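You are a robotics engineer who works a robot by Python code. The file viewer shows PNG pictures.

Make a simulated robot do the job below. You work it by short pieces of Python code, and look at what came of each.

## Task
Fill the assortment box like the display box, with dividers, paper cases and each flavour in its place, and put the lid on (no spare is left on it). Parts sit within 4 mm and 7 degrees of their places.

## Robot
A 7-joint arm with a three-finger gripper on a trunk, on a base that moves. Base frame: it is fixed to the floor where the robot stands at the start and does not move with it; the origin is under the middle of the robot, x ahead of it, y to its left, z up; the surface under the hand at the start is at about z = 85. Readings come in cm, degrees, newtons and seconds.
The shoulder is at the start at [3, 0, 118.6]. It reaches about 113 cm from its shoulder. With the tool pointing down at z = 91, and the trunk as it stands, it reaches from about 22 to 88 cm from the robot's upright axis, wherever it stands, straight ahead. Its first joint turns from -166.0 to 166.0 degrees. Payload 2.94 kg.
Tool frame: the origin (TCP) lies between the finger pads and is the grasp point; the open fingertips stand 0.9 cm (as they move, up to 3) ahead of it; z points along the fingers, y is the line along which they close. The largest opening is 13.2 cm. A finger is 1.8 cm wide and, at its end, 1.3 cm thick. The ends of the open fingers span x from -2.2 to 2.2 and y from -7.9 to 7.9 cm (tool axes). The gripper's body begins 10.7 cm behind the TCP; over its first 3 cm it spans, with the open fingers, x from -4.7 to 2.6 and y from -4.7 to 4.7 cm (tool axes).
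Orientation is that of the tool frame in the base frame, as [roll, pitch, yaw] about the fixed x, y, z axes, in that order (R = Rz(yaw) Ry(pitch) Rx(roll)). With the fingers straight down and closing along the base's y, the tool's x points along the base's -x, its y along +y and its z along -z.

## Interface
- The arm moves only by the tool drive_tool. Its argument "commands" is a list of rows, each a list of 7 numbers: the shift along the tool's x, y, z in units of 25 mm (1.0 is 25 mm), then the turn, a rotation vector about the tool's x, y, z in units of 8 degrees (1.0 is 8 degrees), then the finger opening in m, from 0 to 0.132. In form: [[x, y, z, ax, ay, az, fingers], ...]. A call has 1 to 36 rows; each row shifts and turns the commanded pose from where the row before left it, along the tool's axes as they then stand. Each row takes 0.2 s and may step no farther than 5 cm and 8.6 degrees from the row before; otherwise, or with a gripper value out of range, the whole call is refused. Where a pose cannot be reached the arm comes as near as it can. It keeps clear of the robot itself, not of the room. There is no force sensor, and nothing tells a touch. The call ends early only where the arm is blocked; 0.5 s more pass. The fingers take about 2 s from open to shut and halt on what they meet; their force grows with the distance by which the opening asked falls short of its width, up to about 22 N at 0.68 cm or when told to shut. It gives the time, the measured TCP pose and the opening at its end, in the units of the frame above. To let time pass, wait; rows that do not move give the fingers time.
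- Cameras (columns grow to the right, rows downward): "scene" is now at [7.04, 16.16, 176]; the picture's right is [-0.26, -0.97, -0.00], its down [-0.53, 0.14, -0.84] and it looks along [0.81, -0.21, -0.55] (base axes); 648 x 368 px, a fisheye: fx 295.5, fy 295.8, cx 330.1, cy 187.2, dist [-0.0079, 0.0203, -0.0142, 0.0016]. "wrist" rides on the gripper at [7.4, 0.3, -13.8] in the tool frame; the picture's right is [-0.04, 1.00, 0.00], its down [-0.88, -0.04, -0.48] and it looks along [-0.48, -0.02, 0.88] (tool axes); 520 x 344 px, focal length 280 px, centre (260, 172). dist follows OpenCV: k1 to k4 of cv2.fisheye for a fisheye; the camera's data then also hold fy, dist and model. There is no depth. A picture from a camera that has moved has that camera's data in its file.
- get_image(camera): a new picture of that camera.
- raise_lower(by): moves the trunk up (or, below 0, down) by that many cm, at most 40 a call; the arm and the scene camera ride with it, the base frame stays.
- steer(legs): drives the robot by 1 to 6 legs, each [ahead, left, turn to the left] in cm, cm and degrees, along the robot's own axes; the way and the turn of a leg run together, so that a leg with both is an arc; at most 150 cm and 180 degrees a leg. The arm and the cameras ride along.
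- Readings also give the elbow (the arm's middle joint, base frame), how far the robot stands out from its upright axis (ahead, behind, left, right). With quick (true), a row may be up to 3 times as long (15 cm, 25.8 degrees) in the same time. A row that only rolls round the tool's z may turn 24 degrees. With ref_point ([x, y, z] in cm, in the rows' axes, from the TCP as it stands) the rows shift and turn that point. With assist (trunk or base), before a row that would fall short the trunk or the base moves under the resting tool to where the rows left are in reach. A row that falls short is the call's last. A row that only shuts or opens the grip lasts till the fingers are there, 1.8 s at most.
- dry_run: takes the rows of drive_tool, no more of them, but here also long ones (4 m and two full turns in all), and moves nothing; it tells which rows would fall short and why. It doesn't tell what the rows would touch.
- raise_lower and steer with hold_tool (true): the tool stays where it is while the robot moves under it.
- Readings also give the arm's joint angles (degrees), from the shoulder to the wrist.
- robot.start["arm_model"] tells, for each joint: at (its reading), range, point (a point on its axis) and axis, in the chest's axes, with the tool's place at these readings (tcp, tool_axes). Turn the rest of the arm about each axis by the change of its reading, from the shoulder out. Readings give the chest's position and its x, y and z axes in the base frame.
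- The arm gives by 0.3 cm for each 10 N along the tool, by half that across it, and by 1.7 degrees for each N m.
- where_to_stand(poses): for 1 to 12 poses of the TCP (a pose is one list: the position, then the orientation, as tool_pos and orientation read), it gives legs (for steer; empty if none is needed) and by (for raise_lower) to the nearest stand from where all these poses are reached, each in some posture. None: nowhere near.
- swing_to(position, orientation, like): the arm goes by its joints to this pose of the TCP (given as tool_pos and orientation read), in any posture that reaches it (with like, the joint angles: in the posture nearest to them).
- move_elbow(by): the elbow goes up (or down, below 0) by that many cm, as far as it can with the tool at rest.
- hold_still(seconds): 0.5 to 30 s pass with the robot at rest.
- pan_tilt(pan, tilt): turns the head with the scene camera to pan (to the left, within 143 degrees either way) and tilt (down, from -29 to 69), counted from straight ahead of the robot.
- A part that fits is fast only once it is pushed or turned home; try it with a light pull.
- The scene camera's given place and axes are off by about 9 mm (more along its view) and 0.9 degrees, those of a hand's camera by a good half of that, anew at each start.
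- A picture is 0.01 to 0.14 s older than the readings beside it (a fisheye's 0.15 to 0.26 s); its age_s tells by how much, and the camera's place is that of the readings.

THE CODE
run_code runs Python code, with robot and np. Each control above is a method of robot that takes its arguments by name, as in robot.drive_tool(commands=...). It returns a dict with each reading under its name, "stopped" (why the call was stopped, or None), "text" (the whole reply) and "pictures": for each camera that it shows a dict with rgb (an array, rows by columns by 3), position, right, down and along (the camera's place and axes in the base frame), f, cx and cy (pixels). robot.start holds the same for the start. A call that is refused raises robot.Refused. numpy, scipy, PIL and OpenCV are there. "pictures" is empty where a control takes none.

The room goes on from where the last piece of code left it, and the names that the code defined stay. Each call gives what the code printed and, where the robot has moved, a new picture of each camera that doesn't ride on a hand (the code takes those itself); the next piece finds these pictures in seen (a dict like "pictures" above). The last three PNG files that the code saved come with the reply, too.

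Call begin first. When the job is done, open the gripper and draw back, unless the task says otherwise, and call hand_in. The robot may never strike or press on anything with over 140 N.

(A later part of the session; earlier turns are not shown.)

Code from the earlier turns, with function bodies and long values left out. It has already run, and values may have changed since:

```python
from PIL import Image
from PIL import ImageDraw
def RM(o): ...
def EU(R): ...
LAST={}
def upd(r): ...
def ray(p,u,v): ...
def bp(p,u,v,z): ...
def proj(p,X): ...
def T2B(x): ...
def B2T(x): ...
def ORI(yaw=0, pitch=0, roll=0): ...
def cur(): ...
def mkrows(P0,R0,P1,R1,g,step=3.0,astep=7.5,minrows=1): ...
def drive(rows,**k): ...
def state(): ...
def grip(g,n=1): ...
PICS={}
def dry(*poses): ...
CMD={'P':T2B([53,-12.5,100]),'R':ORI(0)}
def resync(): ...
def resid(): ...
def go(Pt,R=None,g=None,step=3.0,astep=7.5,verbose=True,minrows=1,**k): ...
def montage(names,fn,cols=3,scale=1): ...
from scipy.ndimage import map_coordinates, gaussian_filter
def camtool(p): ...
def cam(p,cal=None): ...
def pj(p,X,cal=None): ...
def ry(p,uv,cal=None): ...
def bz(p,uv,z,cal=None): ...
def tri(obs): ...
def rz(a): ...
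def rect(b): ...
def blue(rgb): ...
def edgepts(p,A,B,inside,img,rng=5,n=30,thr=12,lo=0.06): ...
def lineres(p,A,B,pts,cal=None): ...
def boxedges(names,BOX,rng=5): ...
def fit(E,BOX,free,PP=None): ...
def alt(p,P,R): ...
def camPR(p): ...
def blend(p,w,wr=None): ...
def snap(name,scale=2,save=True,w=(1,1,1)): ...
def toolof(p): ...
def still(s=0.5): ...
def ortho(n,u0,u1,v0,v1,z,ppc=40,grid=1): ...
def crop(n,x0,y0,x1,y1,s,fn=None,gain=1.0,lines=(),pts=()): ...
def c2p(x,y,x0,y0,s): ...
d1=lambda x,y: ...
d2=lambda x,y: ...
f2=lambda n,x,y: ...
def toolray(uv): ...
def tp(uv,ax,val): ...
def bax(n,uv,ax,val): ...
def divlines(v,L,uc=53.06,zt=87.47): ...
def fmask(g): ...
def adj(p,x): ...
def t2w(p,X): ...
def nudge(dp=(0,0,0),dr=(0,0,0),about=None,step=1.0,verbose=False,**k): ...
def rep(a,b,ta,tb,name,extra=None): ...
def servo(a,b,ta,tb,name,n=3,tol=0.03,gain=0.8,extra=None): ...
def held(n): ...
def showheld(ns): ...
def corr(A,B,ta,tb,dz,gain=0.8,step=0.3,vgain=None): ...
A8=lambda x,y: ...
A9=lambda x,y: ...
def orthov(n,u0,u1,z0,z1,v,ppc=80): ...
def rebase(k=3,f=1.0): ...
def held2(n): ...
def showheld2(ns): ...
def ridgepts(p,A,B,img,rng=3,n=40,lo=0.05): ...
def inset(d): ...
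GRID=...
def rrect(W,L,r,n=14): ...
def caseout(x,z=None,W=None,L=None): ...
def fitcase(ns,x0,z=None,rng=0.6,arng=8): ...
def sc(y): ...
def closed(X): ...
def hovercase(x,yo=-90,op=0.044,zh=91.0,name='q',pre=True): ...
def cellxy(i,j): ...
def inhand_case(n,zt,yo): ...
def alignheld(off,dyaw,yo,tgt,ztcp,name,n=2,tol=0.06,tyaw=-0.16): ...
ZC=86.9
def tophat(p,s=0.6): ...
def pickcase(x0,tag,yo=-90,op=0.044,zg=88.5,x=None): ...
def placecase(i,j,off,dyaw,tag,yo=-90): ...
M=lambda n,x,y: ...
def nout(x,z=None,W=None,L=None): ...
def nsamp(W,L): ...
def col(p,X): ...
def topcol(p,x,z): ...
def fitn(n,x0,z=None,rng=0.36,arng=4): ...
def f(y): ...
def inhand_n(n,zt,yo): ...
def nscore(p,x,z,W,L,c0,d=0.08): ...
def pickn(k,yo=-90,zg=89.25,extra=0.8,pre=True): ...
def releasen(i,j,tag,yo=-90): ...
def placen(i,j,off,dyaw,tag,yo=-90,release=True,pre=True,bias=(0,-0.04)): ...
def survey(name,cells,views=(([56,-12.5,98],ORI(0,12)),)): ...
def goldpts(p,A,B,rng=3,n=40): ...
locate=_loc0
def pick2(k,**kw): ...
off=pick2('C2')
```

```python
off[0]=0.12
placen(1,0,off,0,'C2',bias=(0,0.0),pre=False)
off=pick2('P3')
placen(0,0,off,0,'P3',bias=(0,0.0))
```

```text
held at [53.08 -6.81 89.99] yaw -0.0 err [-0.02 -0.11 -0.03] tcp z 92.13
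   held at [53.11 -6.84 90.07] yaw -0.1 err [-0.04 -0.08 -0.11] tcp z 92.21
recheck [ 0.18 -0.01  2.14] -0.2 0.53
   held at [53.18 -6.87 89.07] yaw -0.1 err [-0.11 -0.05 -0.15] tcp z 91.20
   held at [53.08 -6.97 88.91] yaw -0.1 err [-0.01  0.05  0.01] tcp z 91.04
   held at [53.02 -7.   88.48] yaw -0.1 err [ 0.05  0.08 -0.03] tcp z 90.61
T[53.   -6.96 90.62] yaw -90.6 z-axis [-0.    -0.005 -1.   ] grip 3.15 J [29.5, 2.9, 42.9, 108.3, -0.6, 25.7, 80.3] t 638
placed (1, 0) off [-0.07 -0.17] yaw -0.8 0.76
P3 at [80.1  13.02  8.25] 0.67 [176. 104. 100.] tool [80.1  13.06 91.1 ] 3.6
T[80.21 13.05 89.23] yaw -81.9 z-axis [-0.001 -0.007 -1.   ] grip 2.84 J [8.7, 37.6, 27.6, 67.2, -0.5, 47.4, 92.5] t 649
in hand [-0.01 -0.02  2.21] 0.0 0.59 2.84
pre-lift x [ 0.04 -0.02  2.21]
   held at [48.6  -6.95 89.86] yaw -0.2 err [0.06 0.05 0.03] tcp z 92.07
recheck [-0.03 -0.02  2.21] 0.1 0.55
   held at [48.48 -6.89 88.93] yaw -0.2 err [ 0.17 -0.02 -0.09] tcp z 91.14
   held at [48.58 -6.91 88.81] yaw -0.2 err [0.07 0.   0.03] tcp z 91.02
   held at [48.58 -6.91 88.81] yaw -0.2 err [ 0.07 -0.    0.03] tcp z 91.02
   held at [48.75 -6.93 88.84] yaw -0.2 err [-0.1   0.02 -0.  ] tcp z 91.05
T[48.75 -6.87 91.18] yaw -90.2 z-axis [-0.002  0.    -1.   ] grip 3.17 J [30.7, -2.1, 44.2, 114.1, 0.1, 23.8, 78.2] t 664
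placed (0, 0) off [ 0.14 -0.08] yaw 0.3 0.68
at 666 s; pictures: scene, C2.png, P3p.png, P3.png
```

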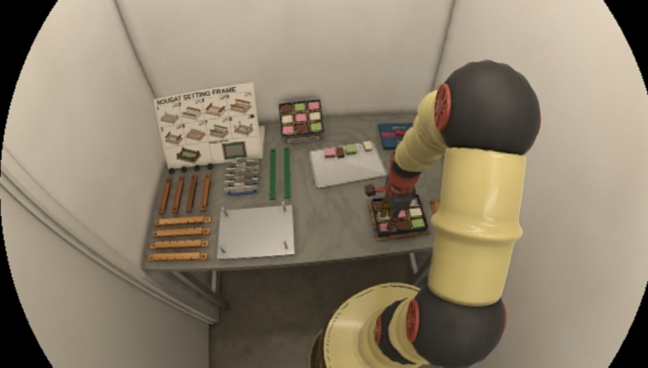

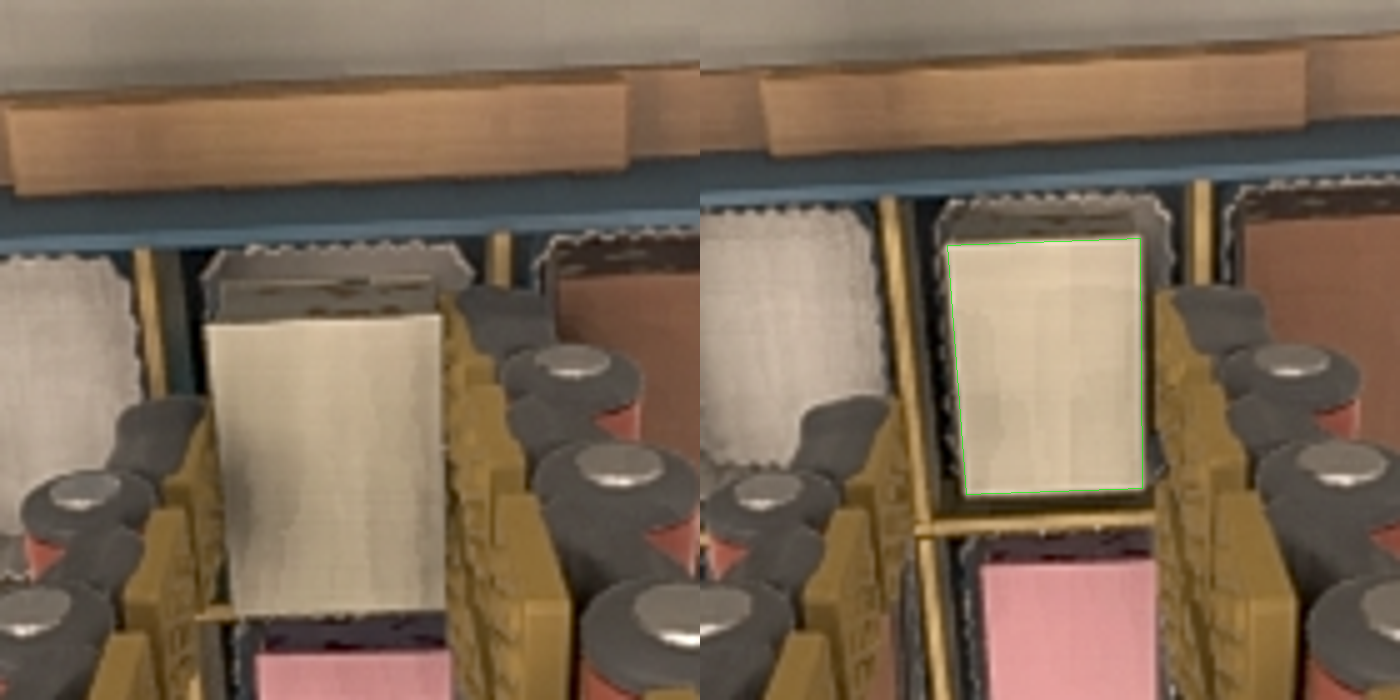

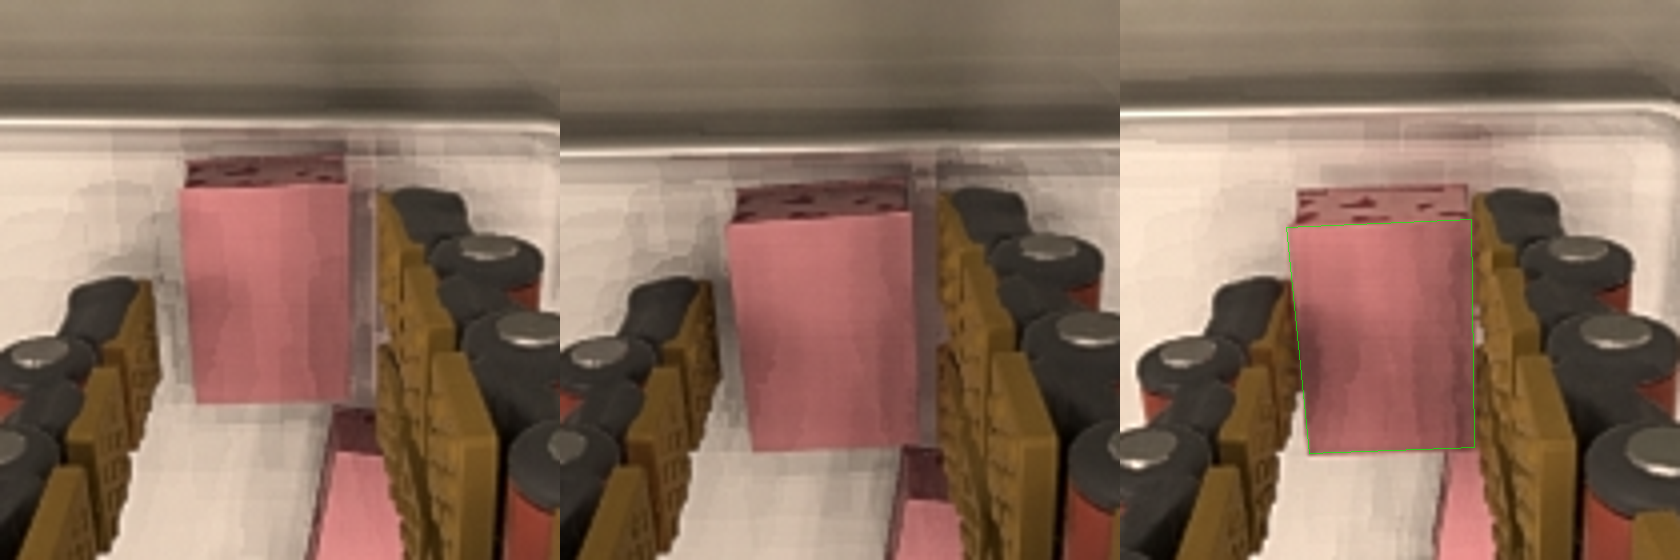

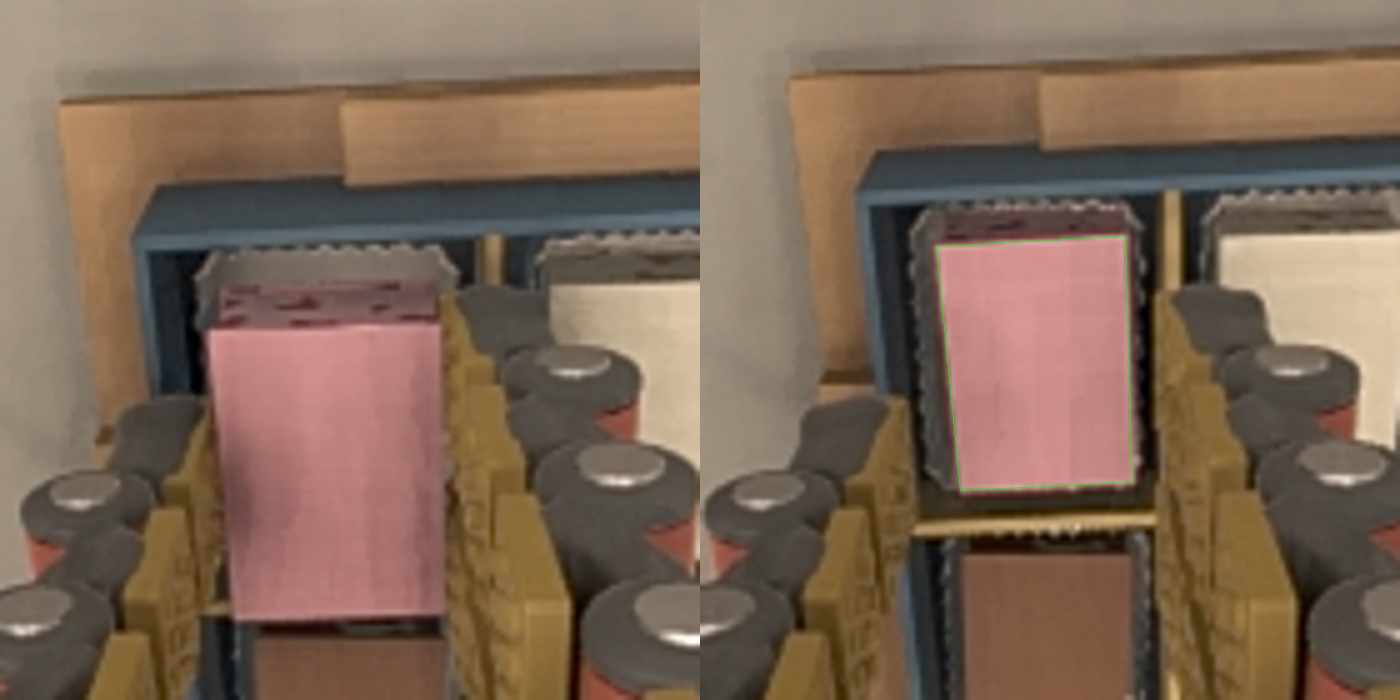

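```python
off=pick2('P2')
placen(2,2,off,0,'P2',bias=(0,-0.04))
ALL=[(i,j) for i in range(3) for j in range(3)]
survey('s3',ALL,views=(([56,-12.5,98],ORI(0,12)),([53,-9,98],ORI(-90,-3))))
```

```text
P2 at [83.1   8.13 -1.23] 0.63 [163.  96.  93.] tool [83.28  8.03 91.12] 3.62
T[83.21  8.24 89.16] yaw -91.2 z-axis [-0.    -0.003 -1.   ] grip 2.83 J [13.0, 41.3, 25.6, 62.9, -0.2, 49.9, 97.2] t 674
in hand [-0.08 -0.01  2.07] -0.2 0.59 2.83
pre-lift x [-0.05 -0.03  2.07]
   held at [ 57.24 -18.1   89.81] yaw -0.2 err [0.18 0.02 0.23] tcp z 91.87
   held at [ 57.38 -18.06  90.08] yaw -0.2 err [ 0.04 -0.03 -0.04] tcp z 92.14
recheck [-0.05 -0.    2.07] -0.8 0.53
   held at [ 57.39 -18.12  89.02] yaw -0.3 err [ 0.03  0.04 -0.04] tcp z 91.09
T[ 57.43 -17.97  91.16] yaw -90.4 z-axis [ 0.003 -0.002 -1.   ] grip 3.16 J [41.2, 10.6, 39.6, 98.2, -0.1, 31.3, 68.0] t 688
placed (2, 2) off [-0.04 -0.04] yaw 0.1 0.74
T[ 55.96 -12.38  97.91] yaw 0.0 z-axis [-0.206 -0.005 -0.978] grip 13.22 J [33.7, 8.9, 33.9, 97.8, -4.1, 50.7, -12.0] t 693
locate s30 [-0.06 -0.03 -0.06 -0.    0.01  0.03] [('0', 40, 0.0), ('1', 23, 0.0), ('3', 20, 0.0)]
(0, 0) off [ 0.13 -0.06] yaw 0.4 0.7 [254. 162. 158.]
(0, 1) off [-0.01  0.25] yaw -2.7 0.74 [130.  80.  56.]
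(0, 2) off [0.05 0.15] yaw 0.4 0.82 [183. 188. 101.]
(1, 0) off [-0.09 -0.15] yaw -0.6 0.75 [252. 223. 178.]
(1, 1) off [0.05 0.09] yaw -0.8 0.75 [250. 158. 154.]
(1, 2) off [-0.09 -0.13] yaw -0.6 0.68 [247. 218. 173.]
(2, 0) off [-0.14 -0.08] yaw 0.2 0.7 [125.  78.  54.]
(2, 1) off [-0.09  0.02] yaw -1.2 0.65 [175. 180.  95.]
(2, 2) off [-0.03 -0.03] yaw -0.4 0.65 [230. 142. 139.]
T[52.92 -8.93 97.82] yaw -90.2 z-axis [-0.    -0.052 -0.999] grip 13.22 J [30.3, -3.8, 39.1, 109.7, -5.2, 34.4, 82.9] t 697
locate s31 [-0.06 -0.05 -0.12 -0.01  0.01 -0.03] [('0', 11, -0.0), ('r1', 28, 0.03), ('2', 12, -0.08)]
(0, 0) off [ 0.13 -0.06] yaw 0.5 0.72 [223. 141. 137.]
(0, 1) off [0.03 0.29] yaw -3.2 0.59 [110.  68.  46.]
(0, 2) off [0.05 0.13] yaw 0.1 0.6 [165. 170.  90.]
(1, 0) off [-0.08 -0.17] yaw -0.7 0.74 [228. 202. 160.]
(1, 1) off [0.05 0.07] yaw -0.4 0.68 [221. 140. 135.]
(1, 2) off [-0.08 -0.15] yaw -0.2 0.63 [223. 196. 156.]
(2, 0) off [-0.14 -0.07] yaw -0.1 0.71 [119.  73.  51.]
(2, 1) off [-0.12 -0.02] yaw -1.6 0.66 [169. 173.  93.]
(2, 2) off [-0.05 -0.04] yaw -0.2 0.62 [229. 145. 142.]
at 698 s; pictures: scene, P2.png, s30.png, s31.png
```

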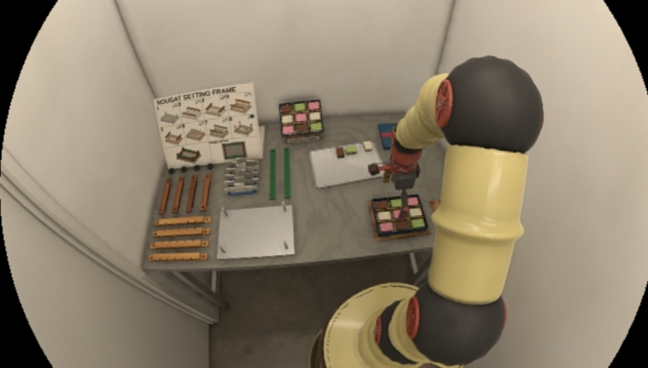

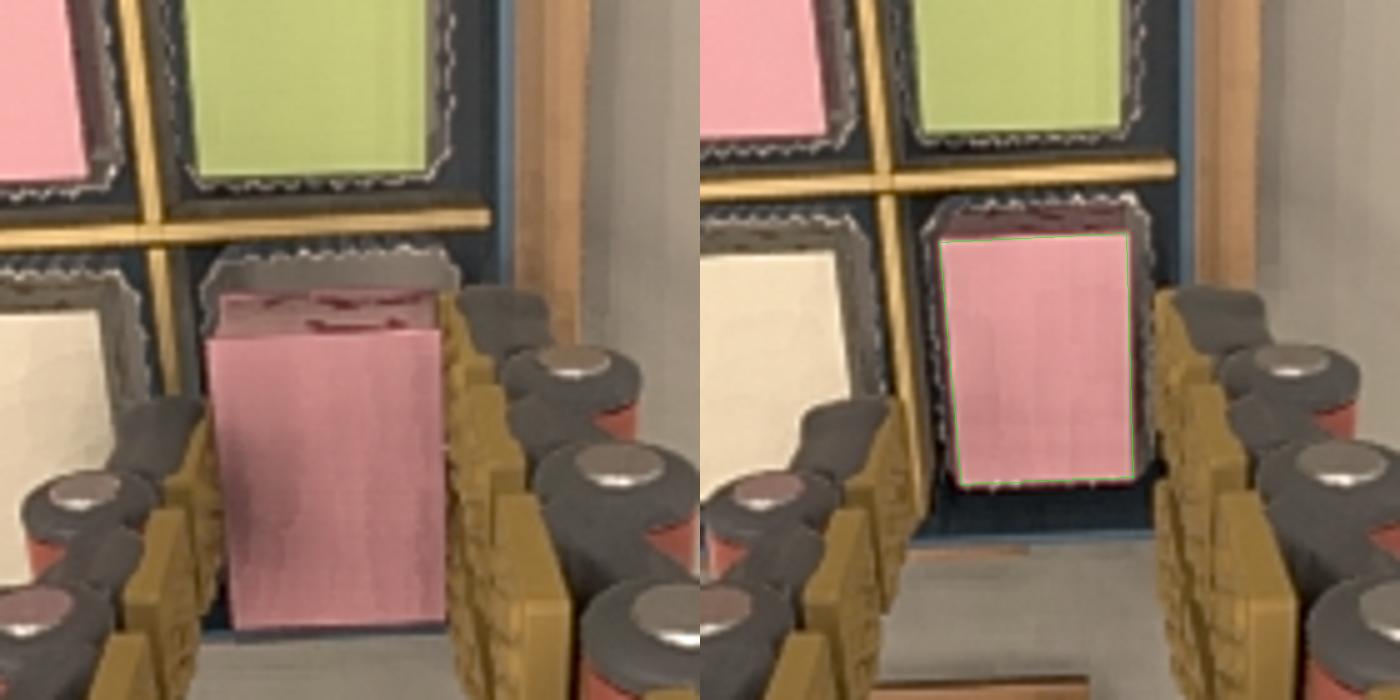

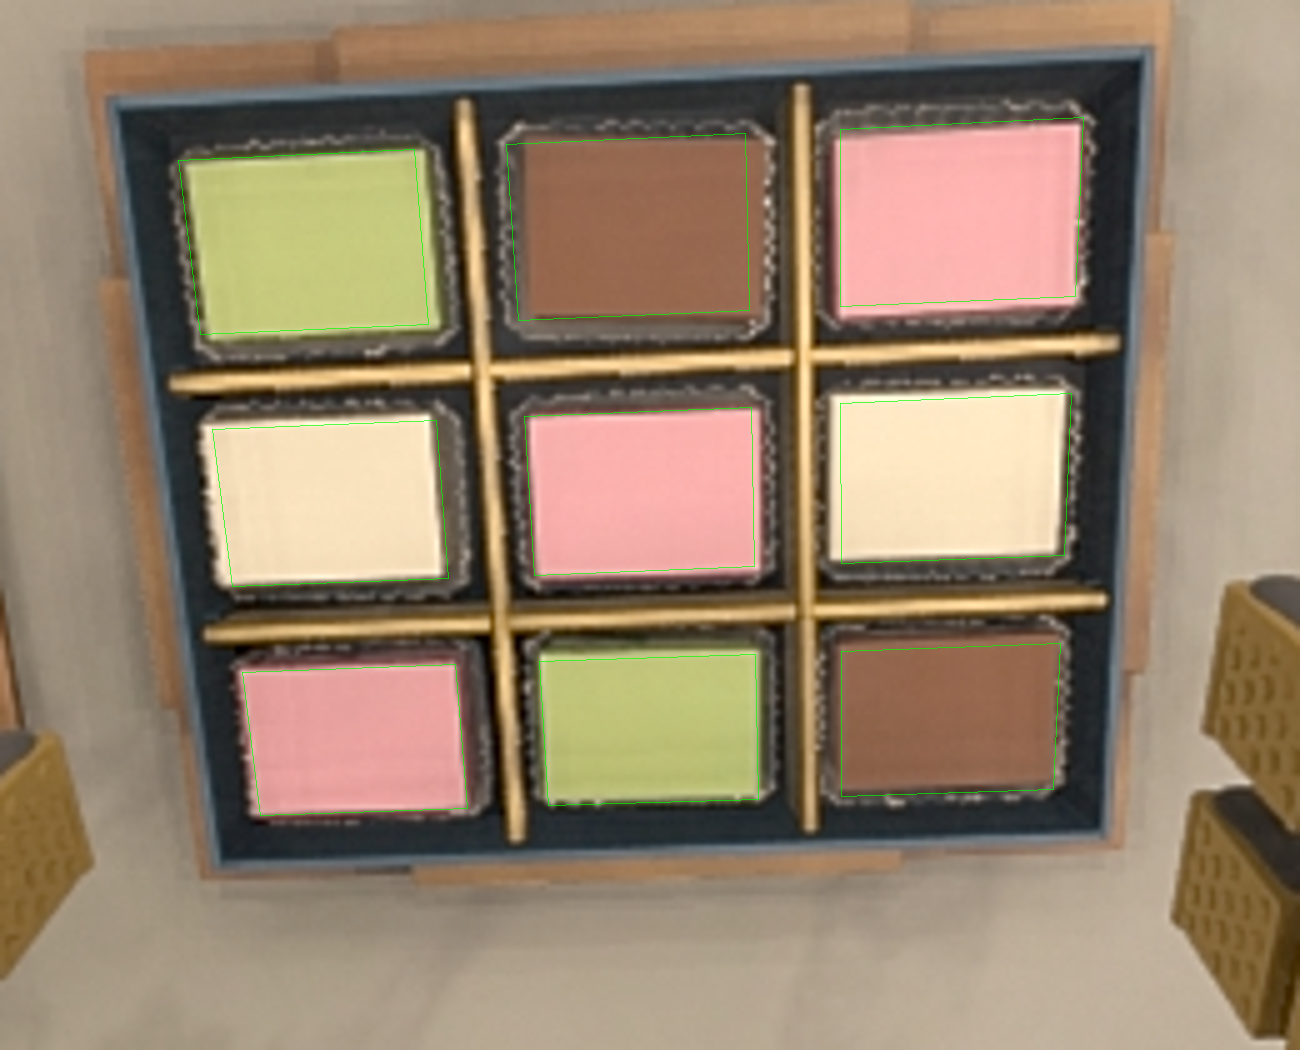

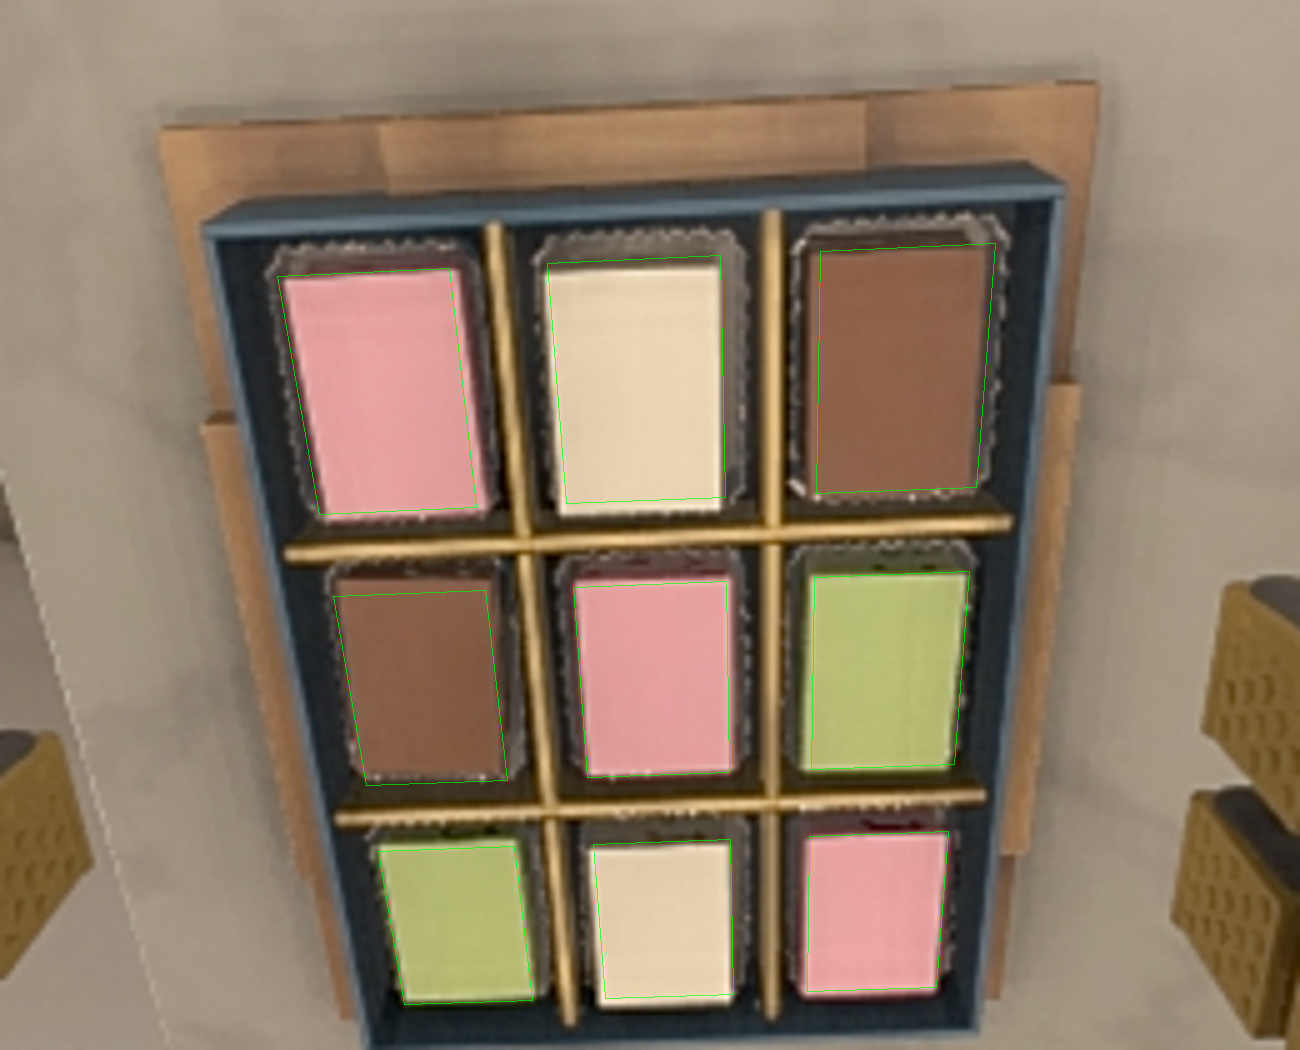

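```python
for k,v in (('u1',-9.55),('u2',-15.15)):
    go([58,v-0.68,94],ORI(0,5),verbose=False); still(); snap(k,save=False); locate(k); print(cam(PICS[k+'L'])[0].round(2))
def strip(n,v): 
    im=ortho(n,46,60,v-1.0,v+1.0,87.65,70,0.5); return np.clip(255*(np.array(im)/255.)**0.6,0,255).astype(np.uint8)
print(cam(PICS['s1L'])[0].round(2),cam(PICS['s30L'])[0].round(2))
Image.fromarray(np.hstack([strip('s1L',-9.6),strip('s30L',-9.6),strip('u1L',-9.6),strip('u2L',-9.6),strip('s1L',-15.2),strip('s30L',-15.2),strip('u1L',-15.2),strip('u2L',-15.2)])).save('m.png')
```

```text
locate u1 [-0.   -0.05 -0.13  0.   -0.02 -0.02] [('1', 21, -0.0), ('3', 26, -0.0)]
[ 51.53  -9.47 108.35]
locate u2 [-0.   -0.13 -0.12 -0.03 -0.   -0.02] [('1', 24, -0.01), ('3', 21, -0.01)]
[ 51.46 -15.14 108.38]
[ 51.38 -11.97 113.6 ] [ 51.36 -11.7  113.19]
at 703 s; pictures: scene, m.png
```

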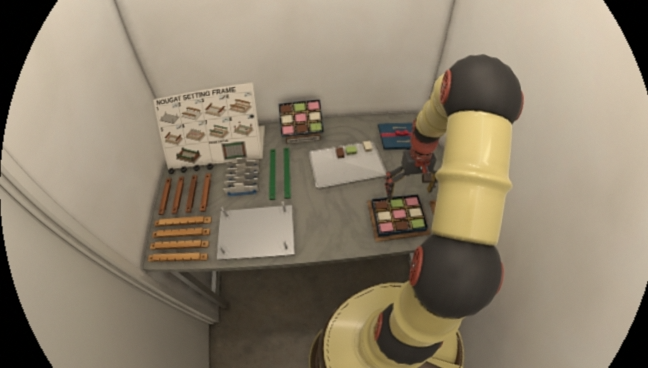

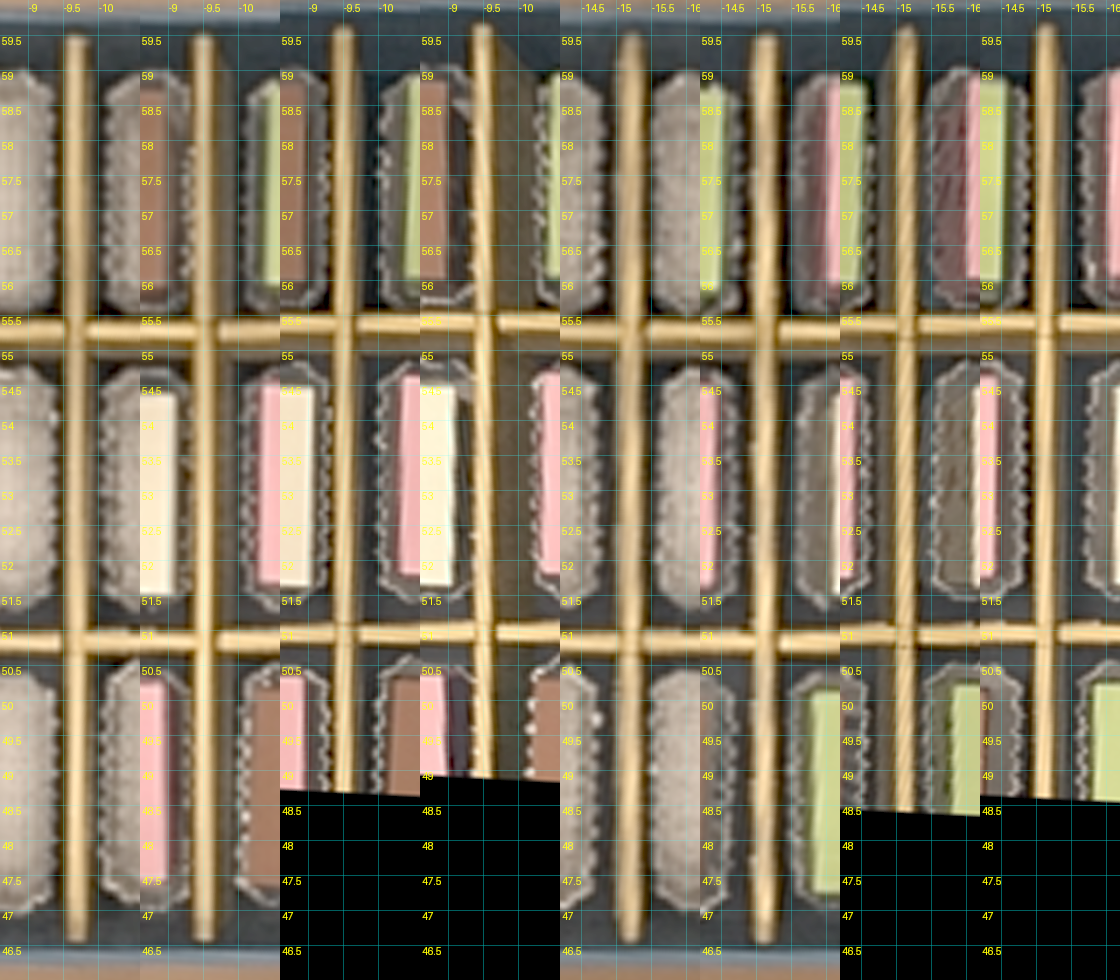

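```python
import matplotlib
matplotlib.use('Agg')
import matplotlib.pyplot as plt
def prof(n,v0,u0,u1,z=87.65):
    vs=np.arange(v0-1.0,v0+1.0,0.01); us=np.arange(u0,u1,0.05)
    p=PICS[n]; V,U=np.meshgrid(vs,us); q=pj(p,np.c_[U.ravel(),V.ravel()-0.003*(U.ravel()-53),np.full(U.size,z)])
    return vs,np.stack([map_coordinates(p['rgb'][...,c].astype(float),[q[:,1],q[:,0]],order=3).reshape(U.shape).mean(0) for c in range(3)],1)
fig,ax=plt.subplots(4,2,figsize=(15,13))
for r,n in enumerate(('s1L','s30L','u1L','u2L')):
    for c,v in enumerate((-9.6,-15.2)):
        vs,pr=prof(n,v,52,54)
        for k,cl in enumerate('rgb'): ax[r,c].plot(vs,pr[:,k],cl)
        ax[r,c].plot(vs,pr[:,0]-pr[:,2],'k'); ax[r,c].set_title(n+' cam %s'%cam(PICS[n])[0].round(2)); ax[r,c].set_xticks(np.arange(v-1,v+1,0.1)); ax[r,c].tick_params(labelsize=7); ax[r,c].grid()
plt.tight_layout(); plt.savefig('m.png',dpi=100)
```

```text
Traceback (most recent call last):
  File "code91", line 2, in <module>
    import matplotlib
ModuleNotFoundError: No module named 'matplotlib'
at 703 s; pictures: none, as the robot has not moved
```

```python
def prof(n,v0,u0,u1,z=87.65):
    vs=np.arange(v0-1.0,v0+1.0,0.01); us=np.arange(u0,u1,0.05)
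    p=PICS[n]; V,U=np.meshgrid(vs,us); q=pj(p,np.c_[U.ravel(),V.ravel()-0.003*(U.ravel()-53),np.full(U.size,z)])
    return vs,np.stack([map_coordinates(p['rgb'][...,c].astype(float),[q[:,1],q[:,0]],order=3).reshape(U.shape).mean(0) for c in range(3)],1)
def profplot(ns,fn='m.png'):
    im=Image.new('RGB',(1440,300*len(ns)),'white'); d=ImageDraw.Draw(im)
    for r,n in enumerate(ns):
        for c,v in enumerate((-9.6,-15.2)):
            vs,pr=prof(n,v,52,54); X=c*720+10+(vs-vs[0])*350; y0=r*300+280
            for g in np.arange(0,2.01,0.1):
                d.line([(c*720+10+g*350,r*300+15),(c*720+10+g*350,y0)],fill=(220,220,220)); d.text((c*720+g*350,y0+2),'%.1f'%(vs[0]+g),fill='black')
            for k,cl in enumerate(('red','green','blue')): d.line(list(zip(X,y0-pr[:,k])),fill=cl)
            d.line(list(zip(X,y0-60-300*(pr[:,0]-pr[:,2])/(pr[:,0]+1))),fill='black'); d.text((c*720+20,r*300+2),n+' cam %s'%cam(PICS[n])[0].round(2),fill='black')
    im.save(fn)
profplot(('s1L','s30L','u1L','u2L'))
```

```text
at 703 s; pictures: m.png
```

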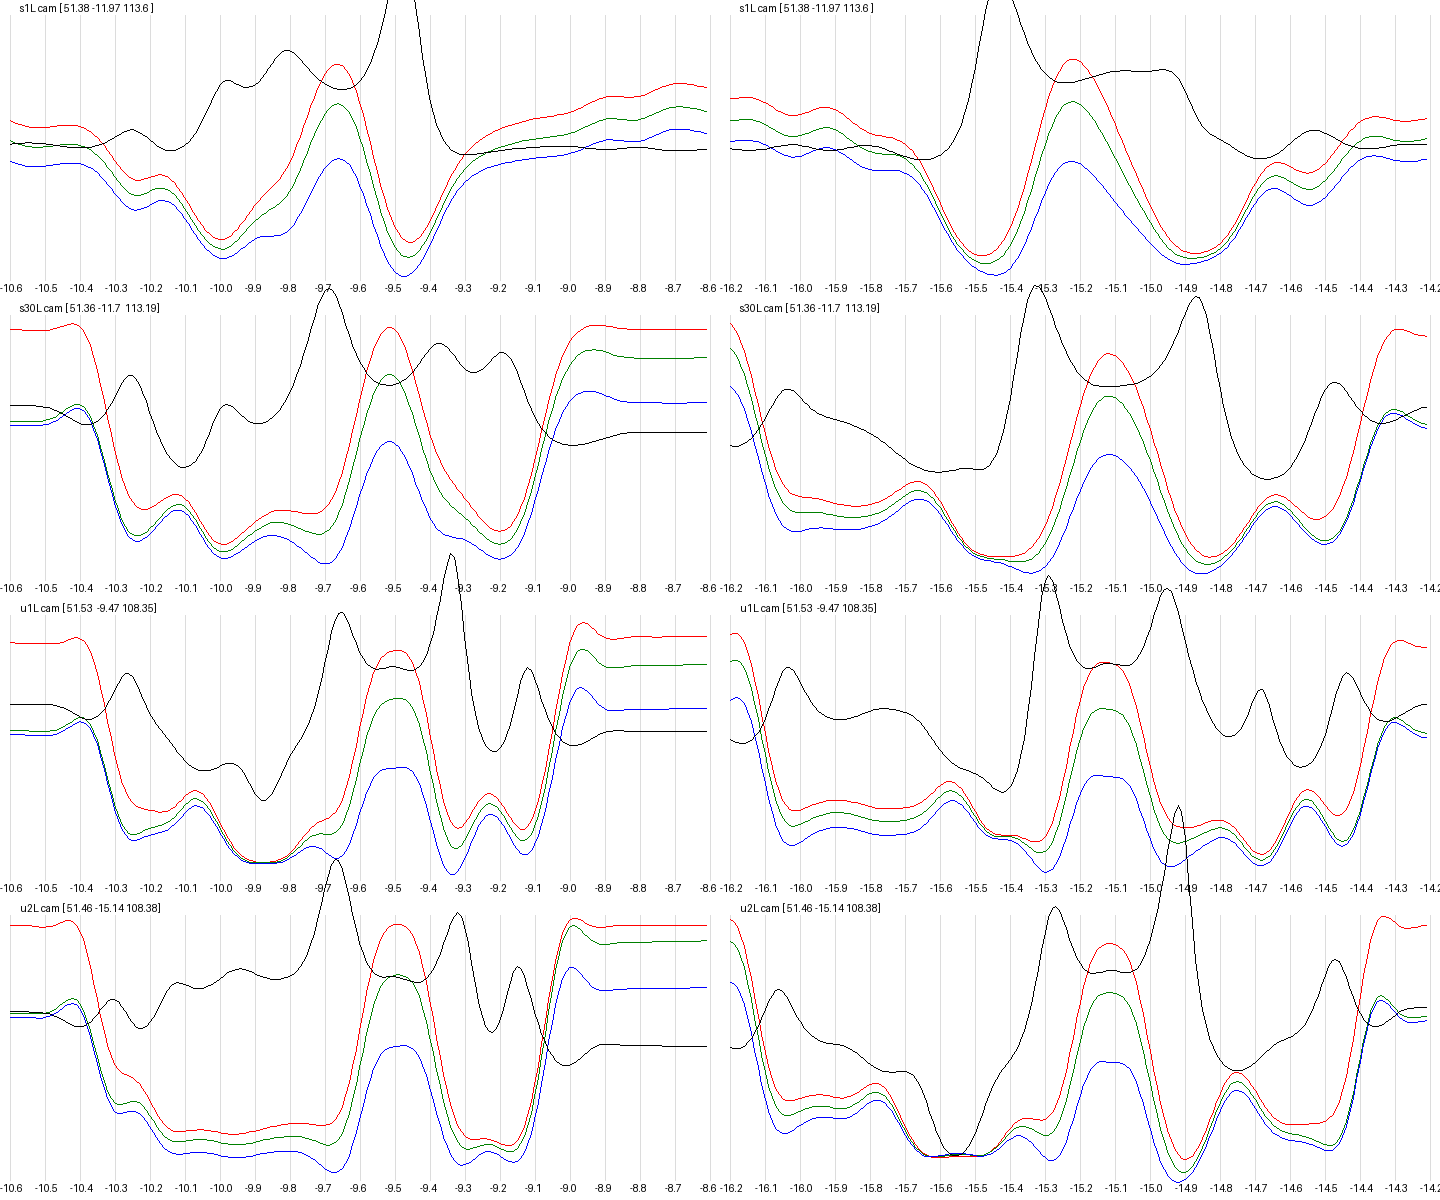

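```python
def ends(n,u):
    p=PICS[n]; out=[]
    for v0,sg in ((-4.2,1),(-20.66,-1)):
        vs=v0+sg*np.arange(-0.6,0.3,0.01); best=None
        for du in np.arange(-0.15,0.16,0.03):
            q=pj(p,np.c_[np.full(len(vs),u+du),vs,np.full(len(vs),87.65)]); r=map_coordinates(p['rgb'][...,0].astype(float),[q[:,1],q[:,0]],order=3)
            if best is None or r[:30].mean()>best[:30].mean(): best=r
        out.append(round(float(vs[np.argmin(np.gradient(best))]),2))
    return out,round(float(np.mean(out)),3)
for n in ('j9L','k13L','l13L','s1L','s20L','s30L','u1L','u2L'): print(n,ends(n,50.83),ends(n,55.28) if n[0] in 'su' else '')
```

```text
j9L ([-4.2, -20.71], -12.455) 
k13L ([-4.22, -20.77], -12.495) 
l13L ([-4.18, -20.74], -12.46) 
s1L ([-4.19, -20.71], -12.45) ([-4.22, -20.75], -12.485)
s20L ([-4.11, -20.67], -12.39) ([-4.12, -20.67], -12.395)
s30L ([-4.1, -20.66], -12.38) ([-4.11, -20.64], -12.375)
u1L ([-4.11, -20.64], -12.375) ([-4.11, -20.65], -12.38)
u2L ([-4.1, -20.65], -12.375) ([-4.12, -20.63], -12.375)
at 703 s; pictures: none, as the robot has not moved
```

```python
go([53.05,-15.5,94],ORI(0,0,4),g=0.0); grip(0.0)
go([53.05,-15.5,91.2],ORI(0,0,4),step=0.8)
def tcpL(n):
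    still(); snap(n,save=False,w=(0.3,1,1)); q=locate(n,verbose=False); P,R=toolof(q); return P,R
P,R=tcpL('v0'); tip=P+R@[0,0.6,2.73]; print(P.round(2),'tip',tip.round(2))
nudge((53.05-tip[0],-15.12-tip[1],88.0-tip[2]),step=0.2)
P,R=tcpL('v0'); tip=P+R@[0,0.6,2.73]; print(P.round(2),'tip',tip.round(2),B2T(CMD['P']).round(2))
crop('v0',190,70,330,210,8,'m.png',gain=1.3);
```

```text
T[ 52.71 -15.36  93.98] yaw -0.1 z-axis [ 0.003 -0.072 -0.997] grip 4.72 J [38.1, 1.4, 40.4, 107.6, -7.9, 29.0, -12.3] t 704 | res [-0.34  0.14 -0.02] [-0.1 -0.2 -0.1]
T[ 52.7  -15.39  93.94] yaw -0.1 z-axis [ 0.005 -0.07  -0.998] grip 0.03 J [38.1, 1.5, 40.4, 107.6, -7.9, 29.1, -12.4] t 705
T[ 52.85 -15.31  90.99] yaw -0.1 z-axis [ 0.005 -0.07  -0.998] grip 0.03 J [38.2, 4.1, 42.2, 106.3, -8.8, 26.0, -11.4] t 706 | res [-0.2   0.19 -0.21] [-0.  -0.3 -0.1]
[ 52.81 -15.53  91.01] tip [ 52.82 -15.13  88.24]
[ 53.13 -15.59  90.73] tip [ 53.13 -15.18  87.97] [ 53.28 -15.49  90.96]
at 708 s; pictures: scene, m.png
```

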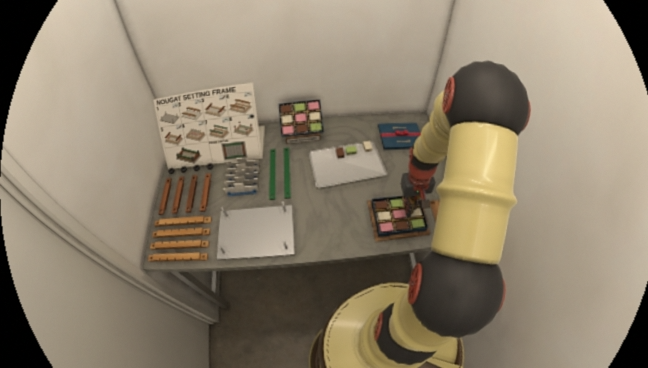

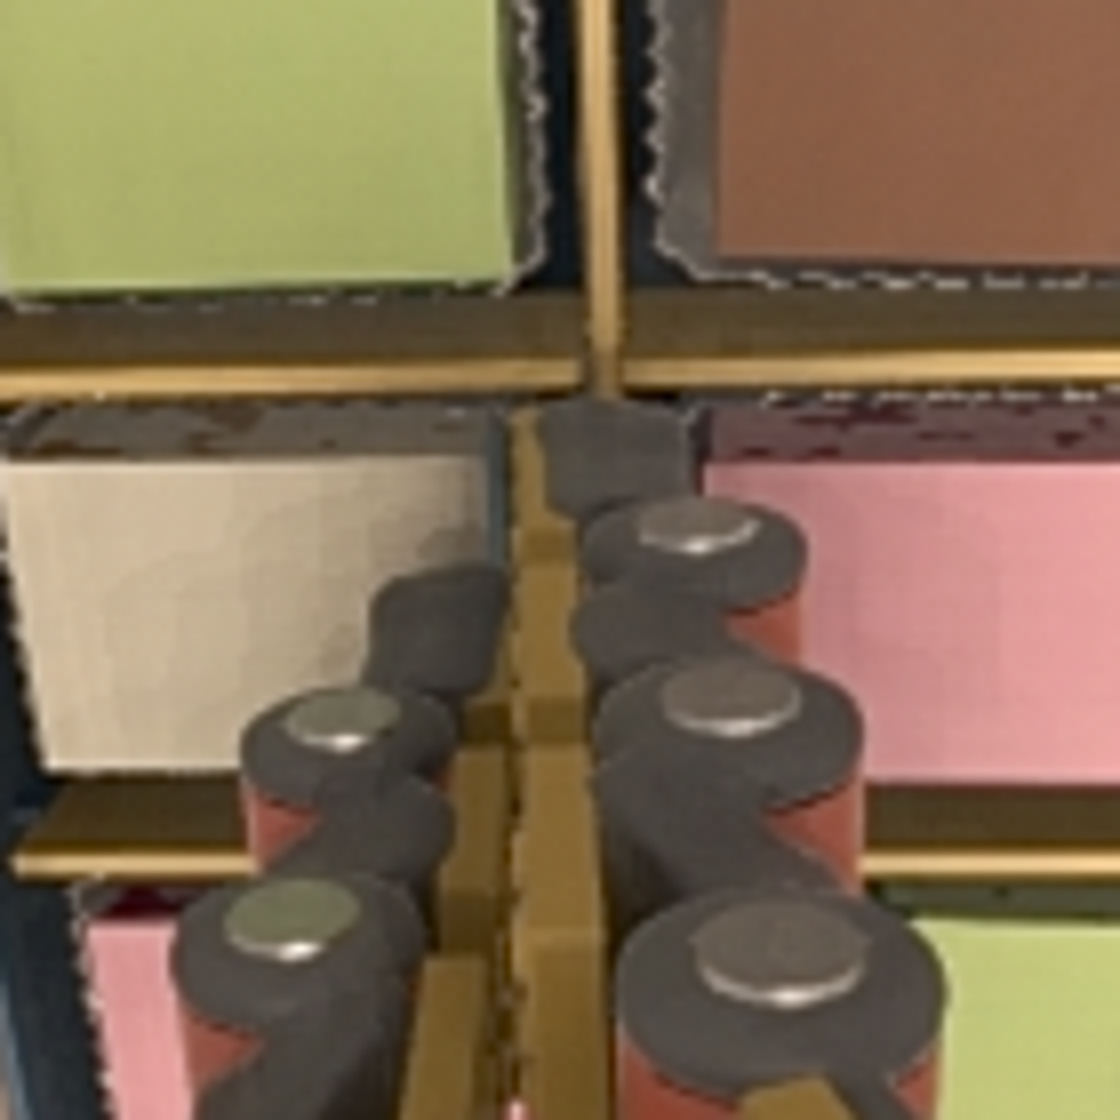

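```python
for k in range(7):
    nudge((0,0,-0.08)); P,R=tcpL('v1'); tip=P+R@[0,0.6,2.73]; print('cmd z %.2f'%B2T(CMD['P'])[2],'tip',tip.round(2),'read',LAST['tool_pos'][2])
    if k>=4 and B2T(CMD['P'])[2]-P[2]<0.1: break
crop('v1',190,70,330,210,8,'m.png',gain=1.3);
```

```text
cmd z 90.88 tip [ 53.15 -15.13  87.9 ] read 90.73
cmd z 90.80 tip [ 53.16 -15.13  87.9 ] read 90.73
cmd z 90.72 tip [ 53.09 -15.21  87.85] read 90.64
cmd z 90.64 tip [ 53.12 -15.27  87.75] read 90.45
cmd z 90.56 tip [ 53.15 -15.21  87.58] read 90.27
cmd z 90.48 tip [ 53.15 -15.21  87.58] read 90.27
cmd z 90.40 tip [ 53.15 -15.15  87.55] read 90.24
at 715 s; pictures: scene, m.png
```

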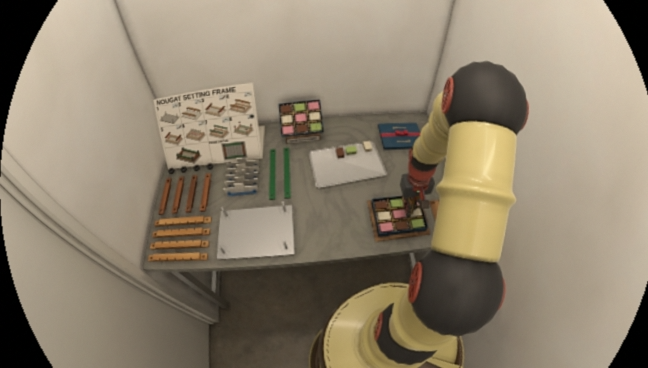

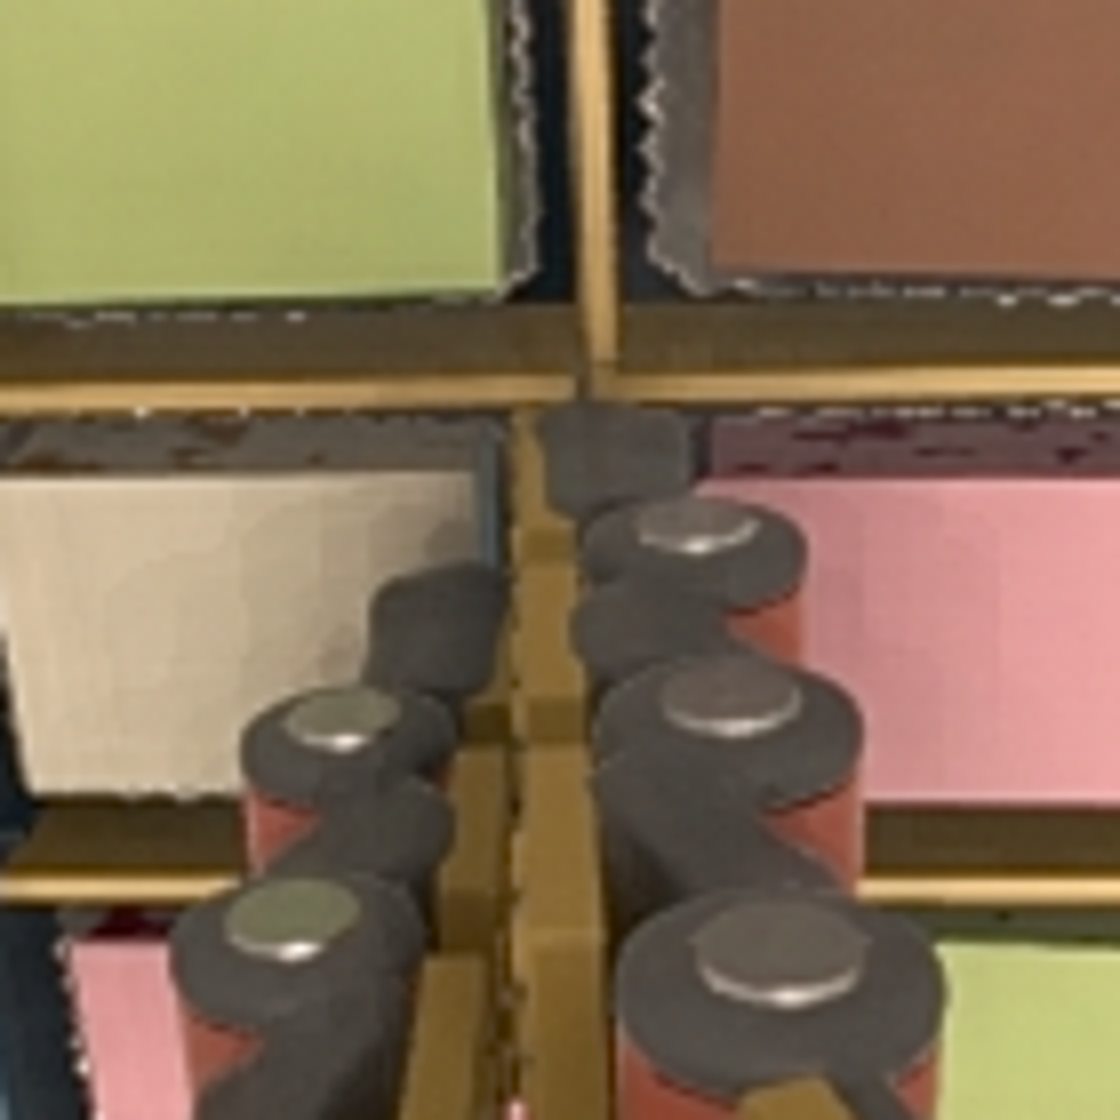

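```python
def divv(n):
    q=PICS[n+'L']; m=fmask(q['grip']); out=[]
    for A,B in np.array(GRID[:2]):
        pts=goldpts(q,A,B); pts=np.array([a for a in pts if not m[int(a[1]),int(a[0])]]).reshape(-1,2)
        if len(pts)>4:
            X=bz(q,pts,87.65); out.append(round(float(np.median(X[:,1]-np.interp(X[:,0],[A[0],B[0]],[A[1],B[1]]))),2))
        else: out.append(None)
    return out,ends(n+'L',50.83)[1]
print(divv('v0'),divv('v1'))
nudge((0,0,-0.07)); P,R=tcpL('v2'); print((P+R@[0,0.6,2.73]).round(2),divv('v2'))
for k in range(3):
    nudge((0,-0.08,0)); P,R=tcpL('v2'); d=divv('v2'); print((P+R@[0,0.6,2.73]).round(2),d)
    if d[0][1] is not None and d[0][1]<0.0: break
crop('v2',190,70,330,210,8,'m.png',gain=1.3);
```

```text
([0.17, 0.14], -12.375) ([0.18, 0.16], -12.375)
[ 53.16 -15.13  87.53] ([0.18, 0.16], -12.365)
[ 53.17 -15.13  87.54] ([0.18, 0.17], -12.37)
[ 53.17 -15.22  87.55] ([0.14, 0.07], -12.4)
[ 53.18 -15.37  87.55] ([-0.01, -0.09], -12.5)
at 718 s; pictures: scene, m.png
```

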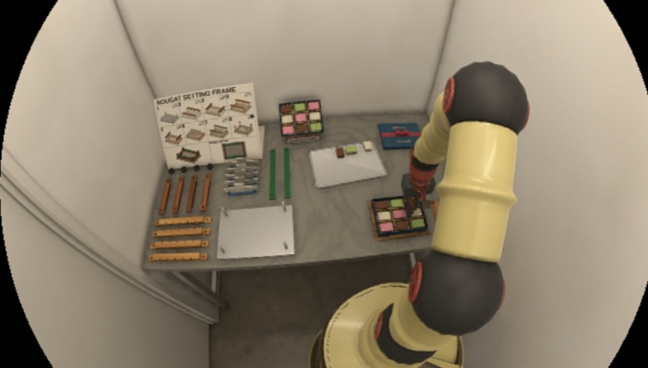

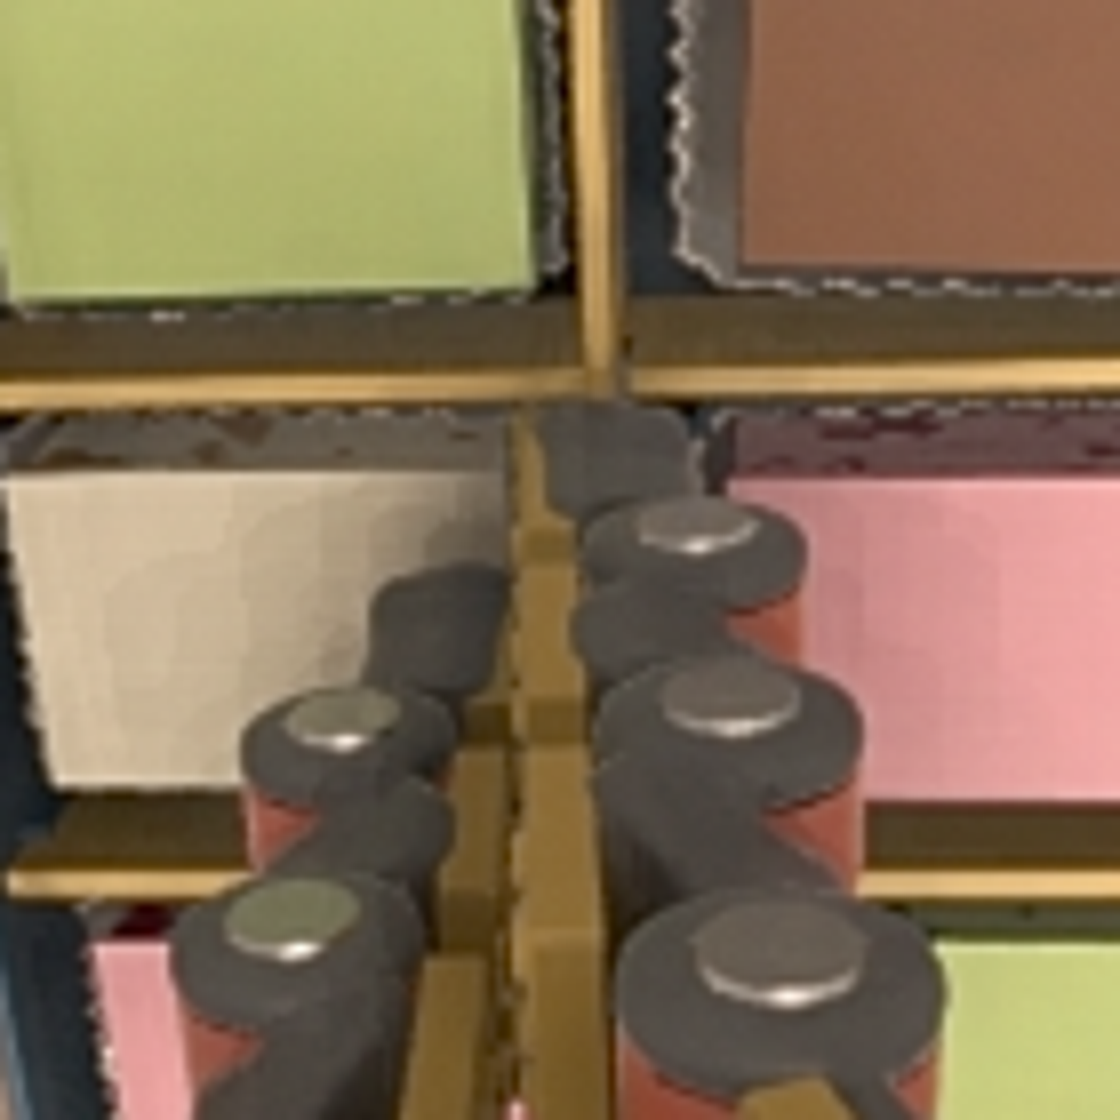

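```python
nudge((0,0,0.6),step=0.2); nudge((0,0,3),step=1)
grip(0.132)
for k,v in (('u3',-9.67),('u4',-15.28)):
    go([58,v-0.68,94],ORI(0,5),verbose=False); still(); snap(k,save=False); locate(k)
profplot(('u3L','u4L'))
survey('s4',ALL)
Lc=[closed(caseout([*cellxy(i,j),-0.16],z=ZC)) for i,j in ALL]
crop('s40L',130,10,390,220,5,'s40.png',gain=1.3,lines=Lc+GRID);
```

```text
T[ 53.33 -15.53  93.72] yaw -0.1 z-axis [-0.002 -0.075 -0.997] grip 13.21 J [38.0, 2.1, 40.2, 106.8, -8.3, 29.6, -11.9] t 722
locate u3 [-0.   -0.1  -0.09 -0.01 -0.02 -0.  ] [('1', 21, -0.0), ('3', 27, 0.01)]
locate u4 [-0.   -0.14 -0.08 -0.03 -0.    0.01] [('1', 24, 0.0), ('3', 22, 0.01)]
T[ 55.96 -12.43  97.74] yaw -0.3 z-axis [-0.203 -0.008 -0.979] grip 13.21 J [33.7, 9.1, 33.8, 98.0, -4.4, 50.3, -11.5] t 727
locate s40 [-0.12 -0.09 -0.1  -0.02  0.01  0.03] [('0', 40, -0.0), ('1', 22, -0.01), ('3', 20, 0.0)]
(0, 0) off [ 0.13 -0.06] yaw 0.6 0.72 [241. 155. 150.]
(0, 1) off [-0.    0.27] yaw -2.9 0.73 [122.  75.  52.]
(0, 2) off [0.05 0.14] yaw 0.1 0.82 [174. 178.  95.]
(1, 0) off [-0.09 -0.13] yaw -0.6 0.75 [240. 212. 168.]
(1, 1) off [0.04 0.08] yaw -0.5 0.76 [237. 150. 146.]
(1, 2) off [-0.08 -0.14] yaw -0.2 0.7 [233. 206. 163.]
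(2, 0) off [-0.13 -0.06] yaw 0.3 0.72 [117.  73.  50.]
(2, 1) off [-0.12 -0.01] yaw -0.8 0.66 [166. 170.  90.]
(2, 2) off [-0.03 -0.03] yaw -0.2 0.65 [218. 136. 132.]
at 728 s; pictures: scene, m.png, s40.png
```

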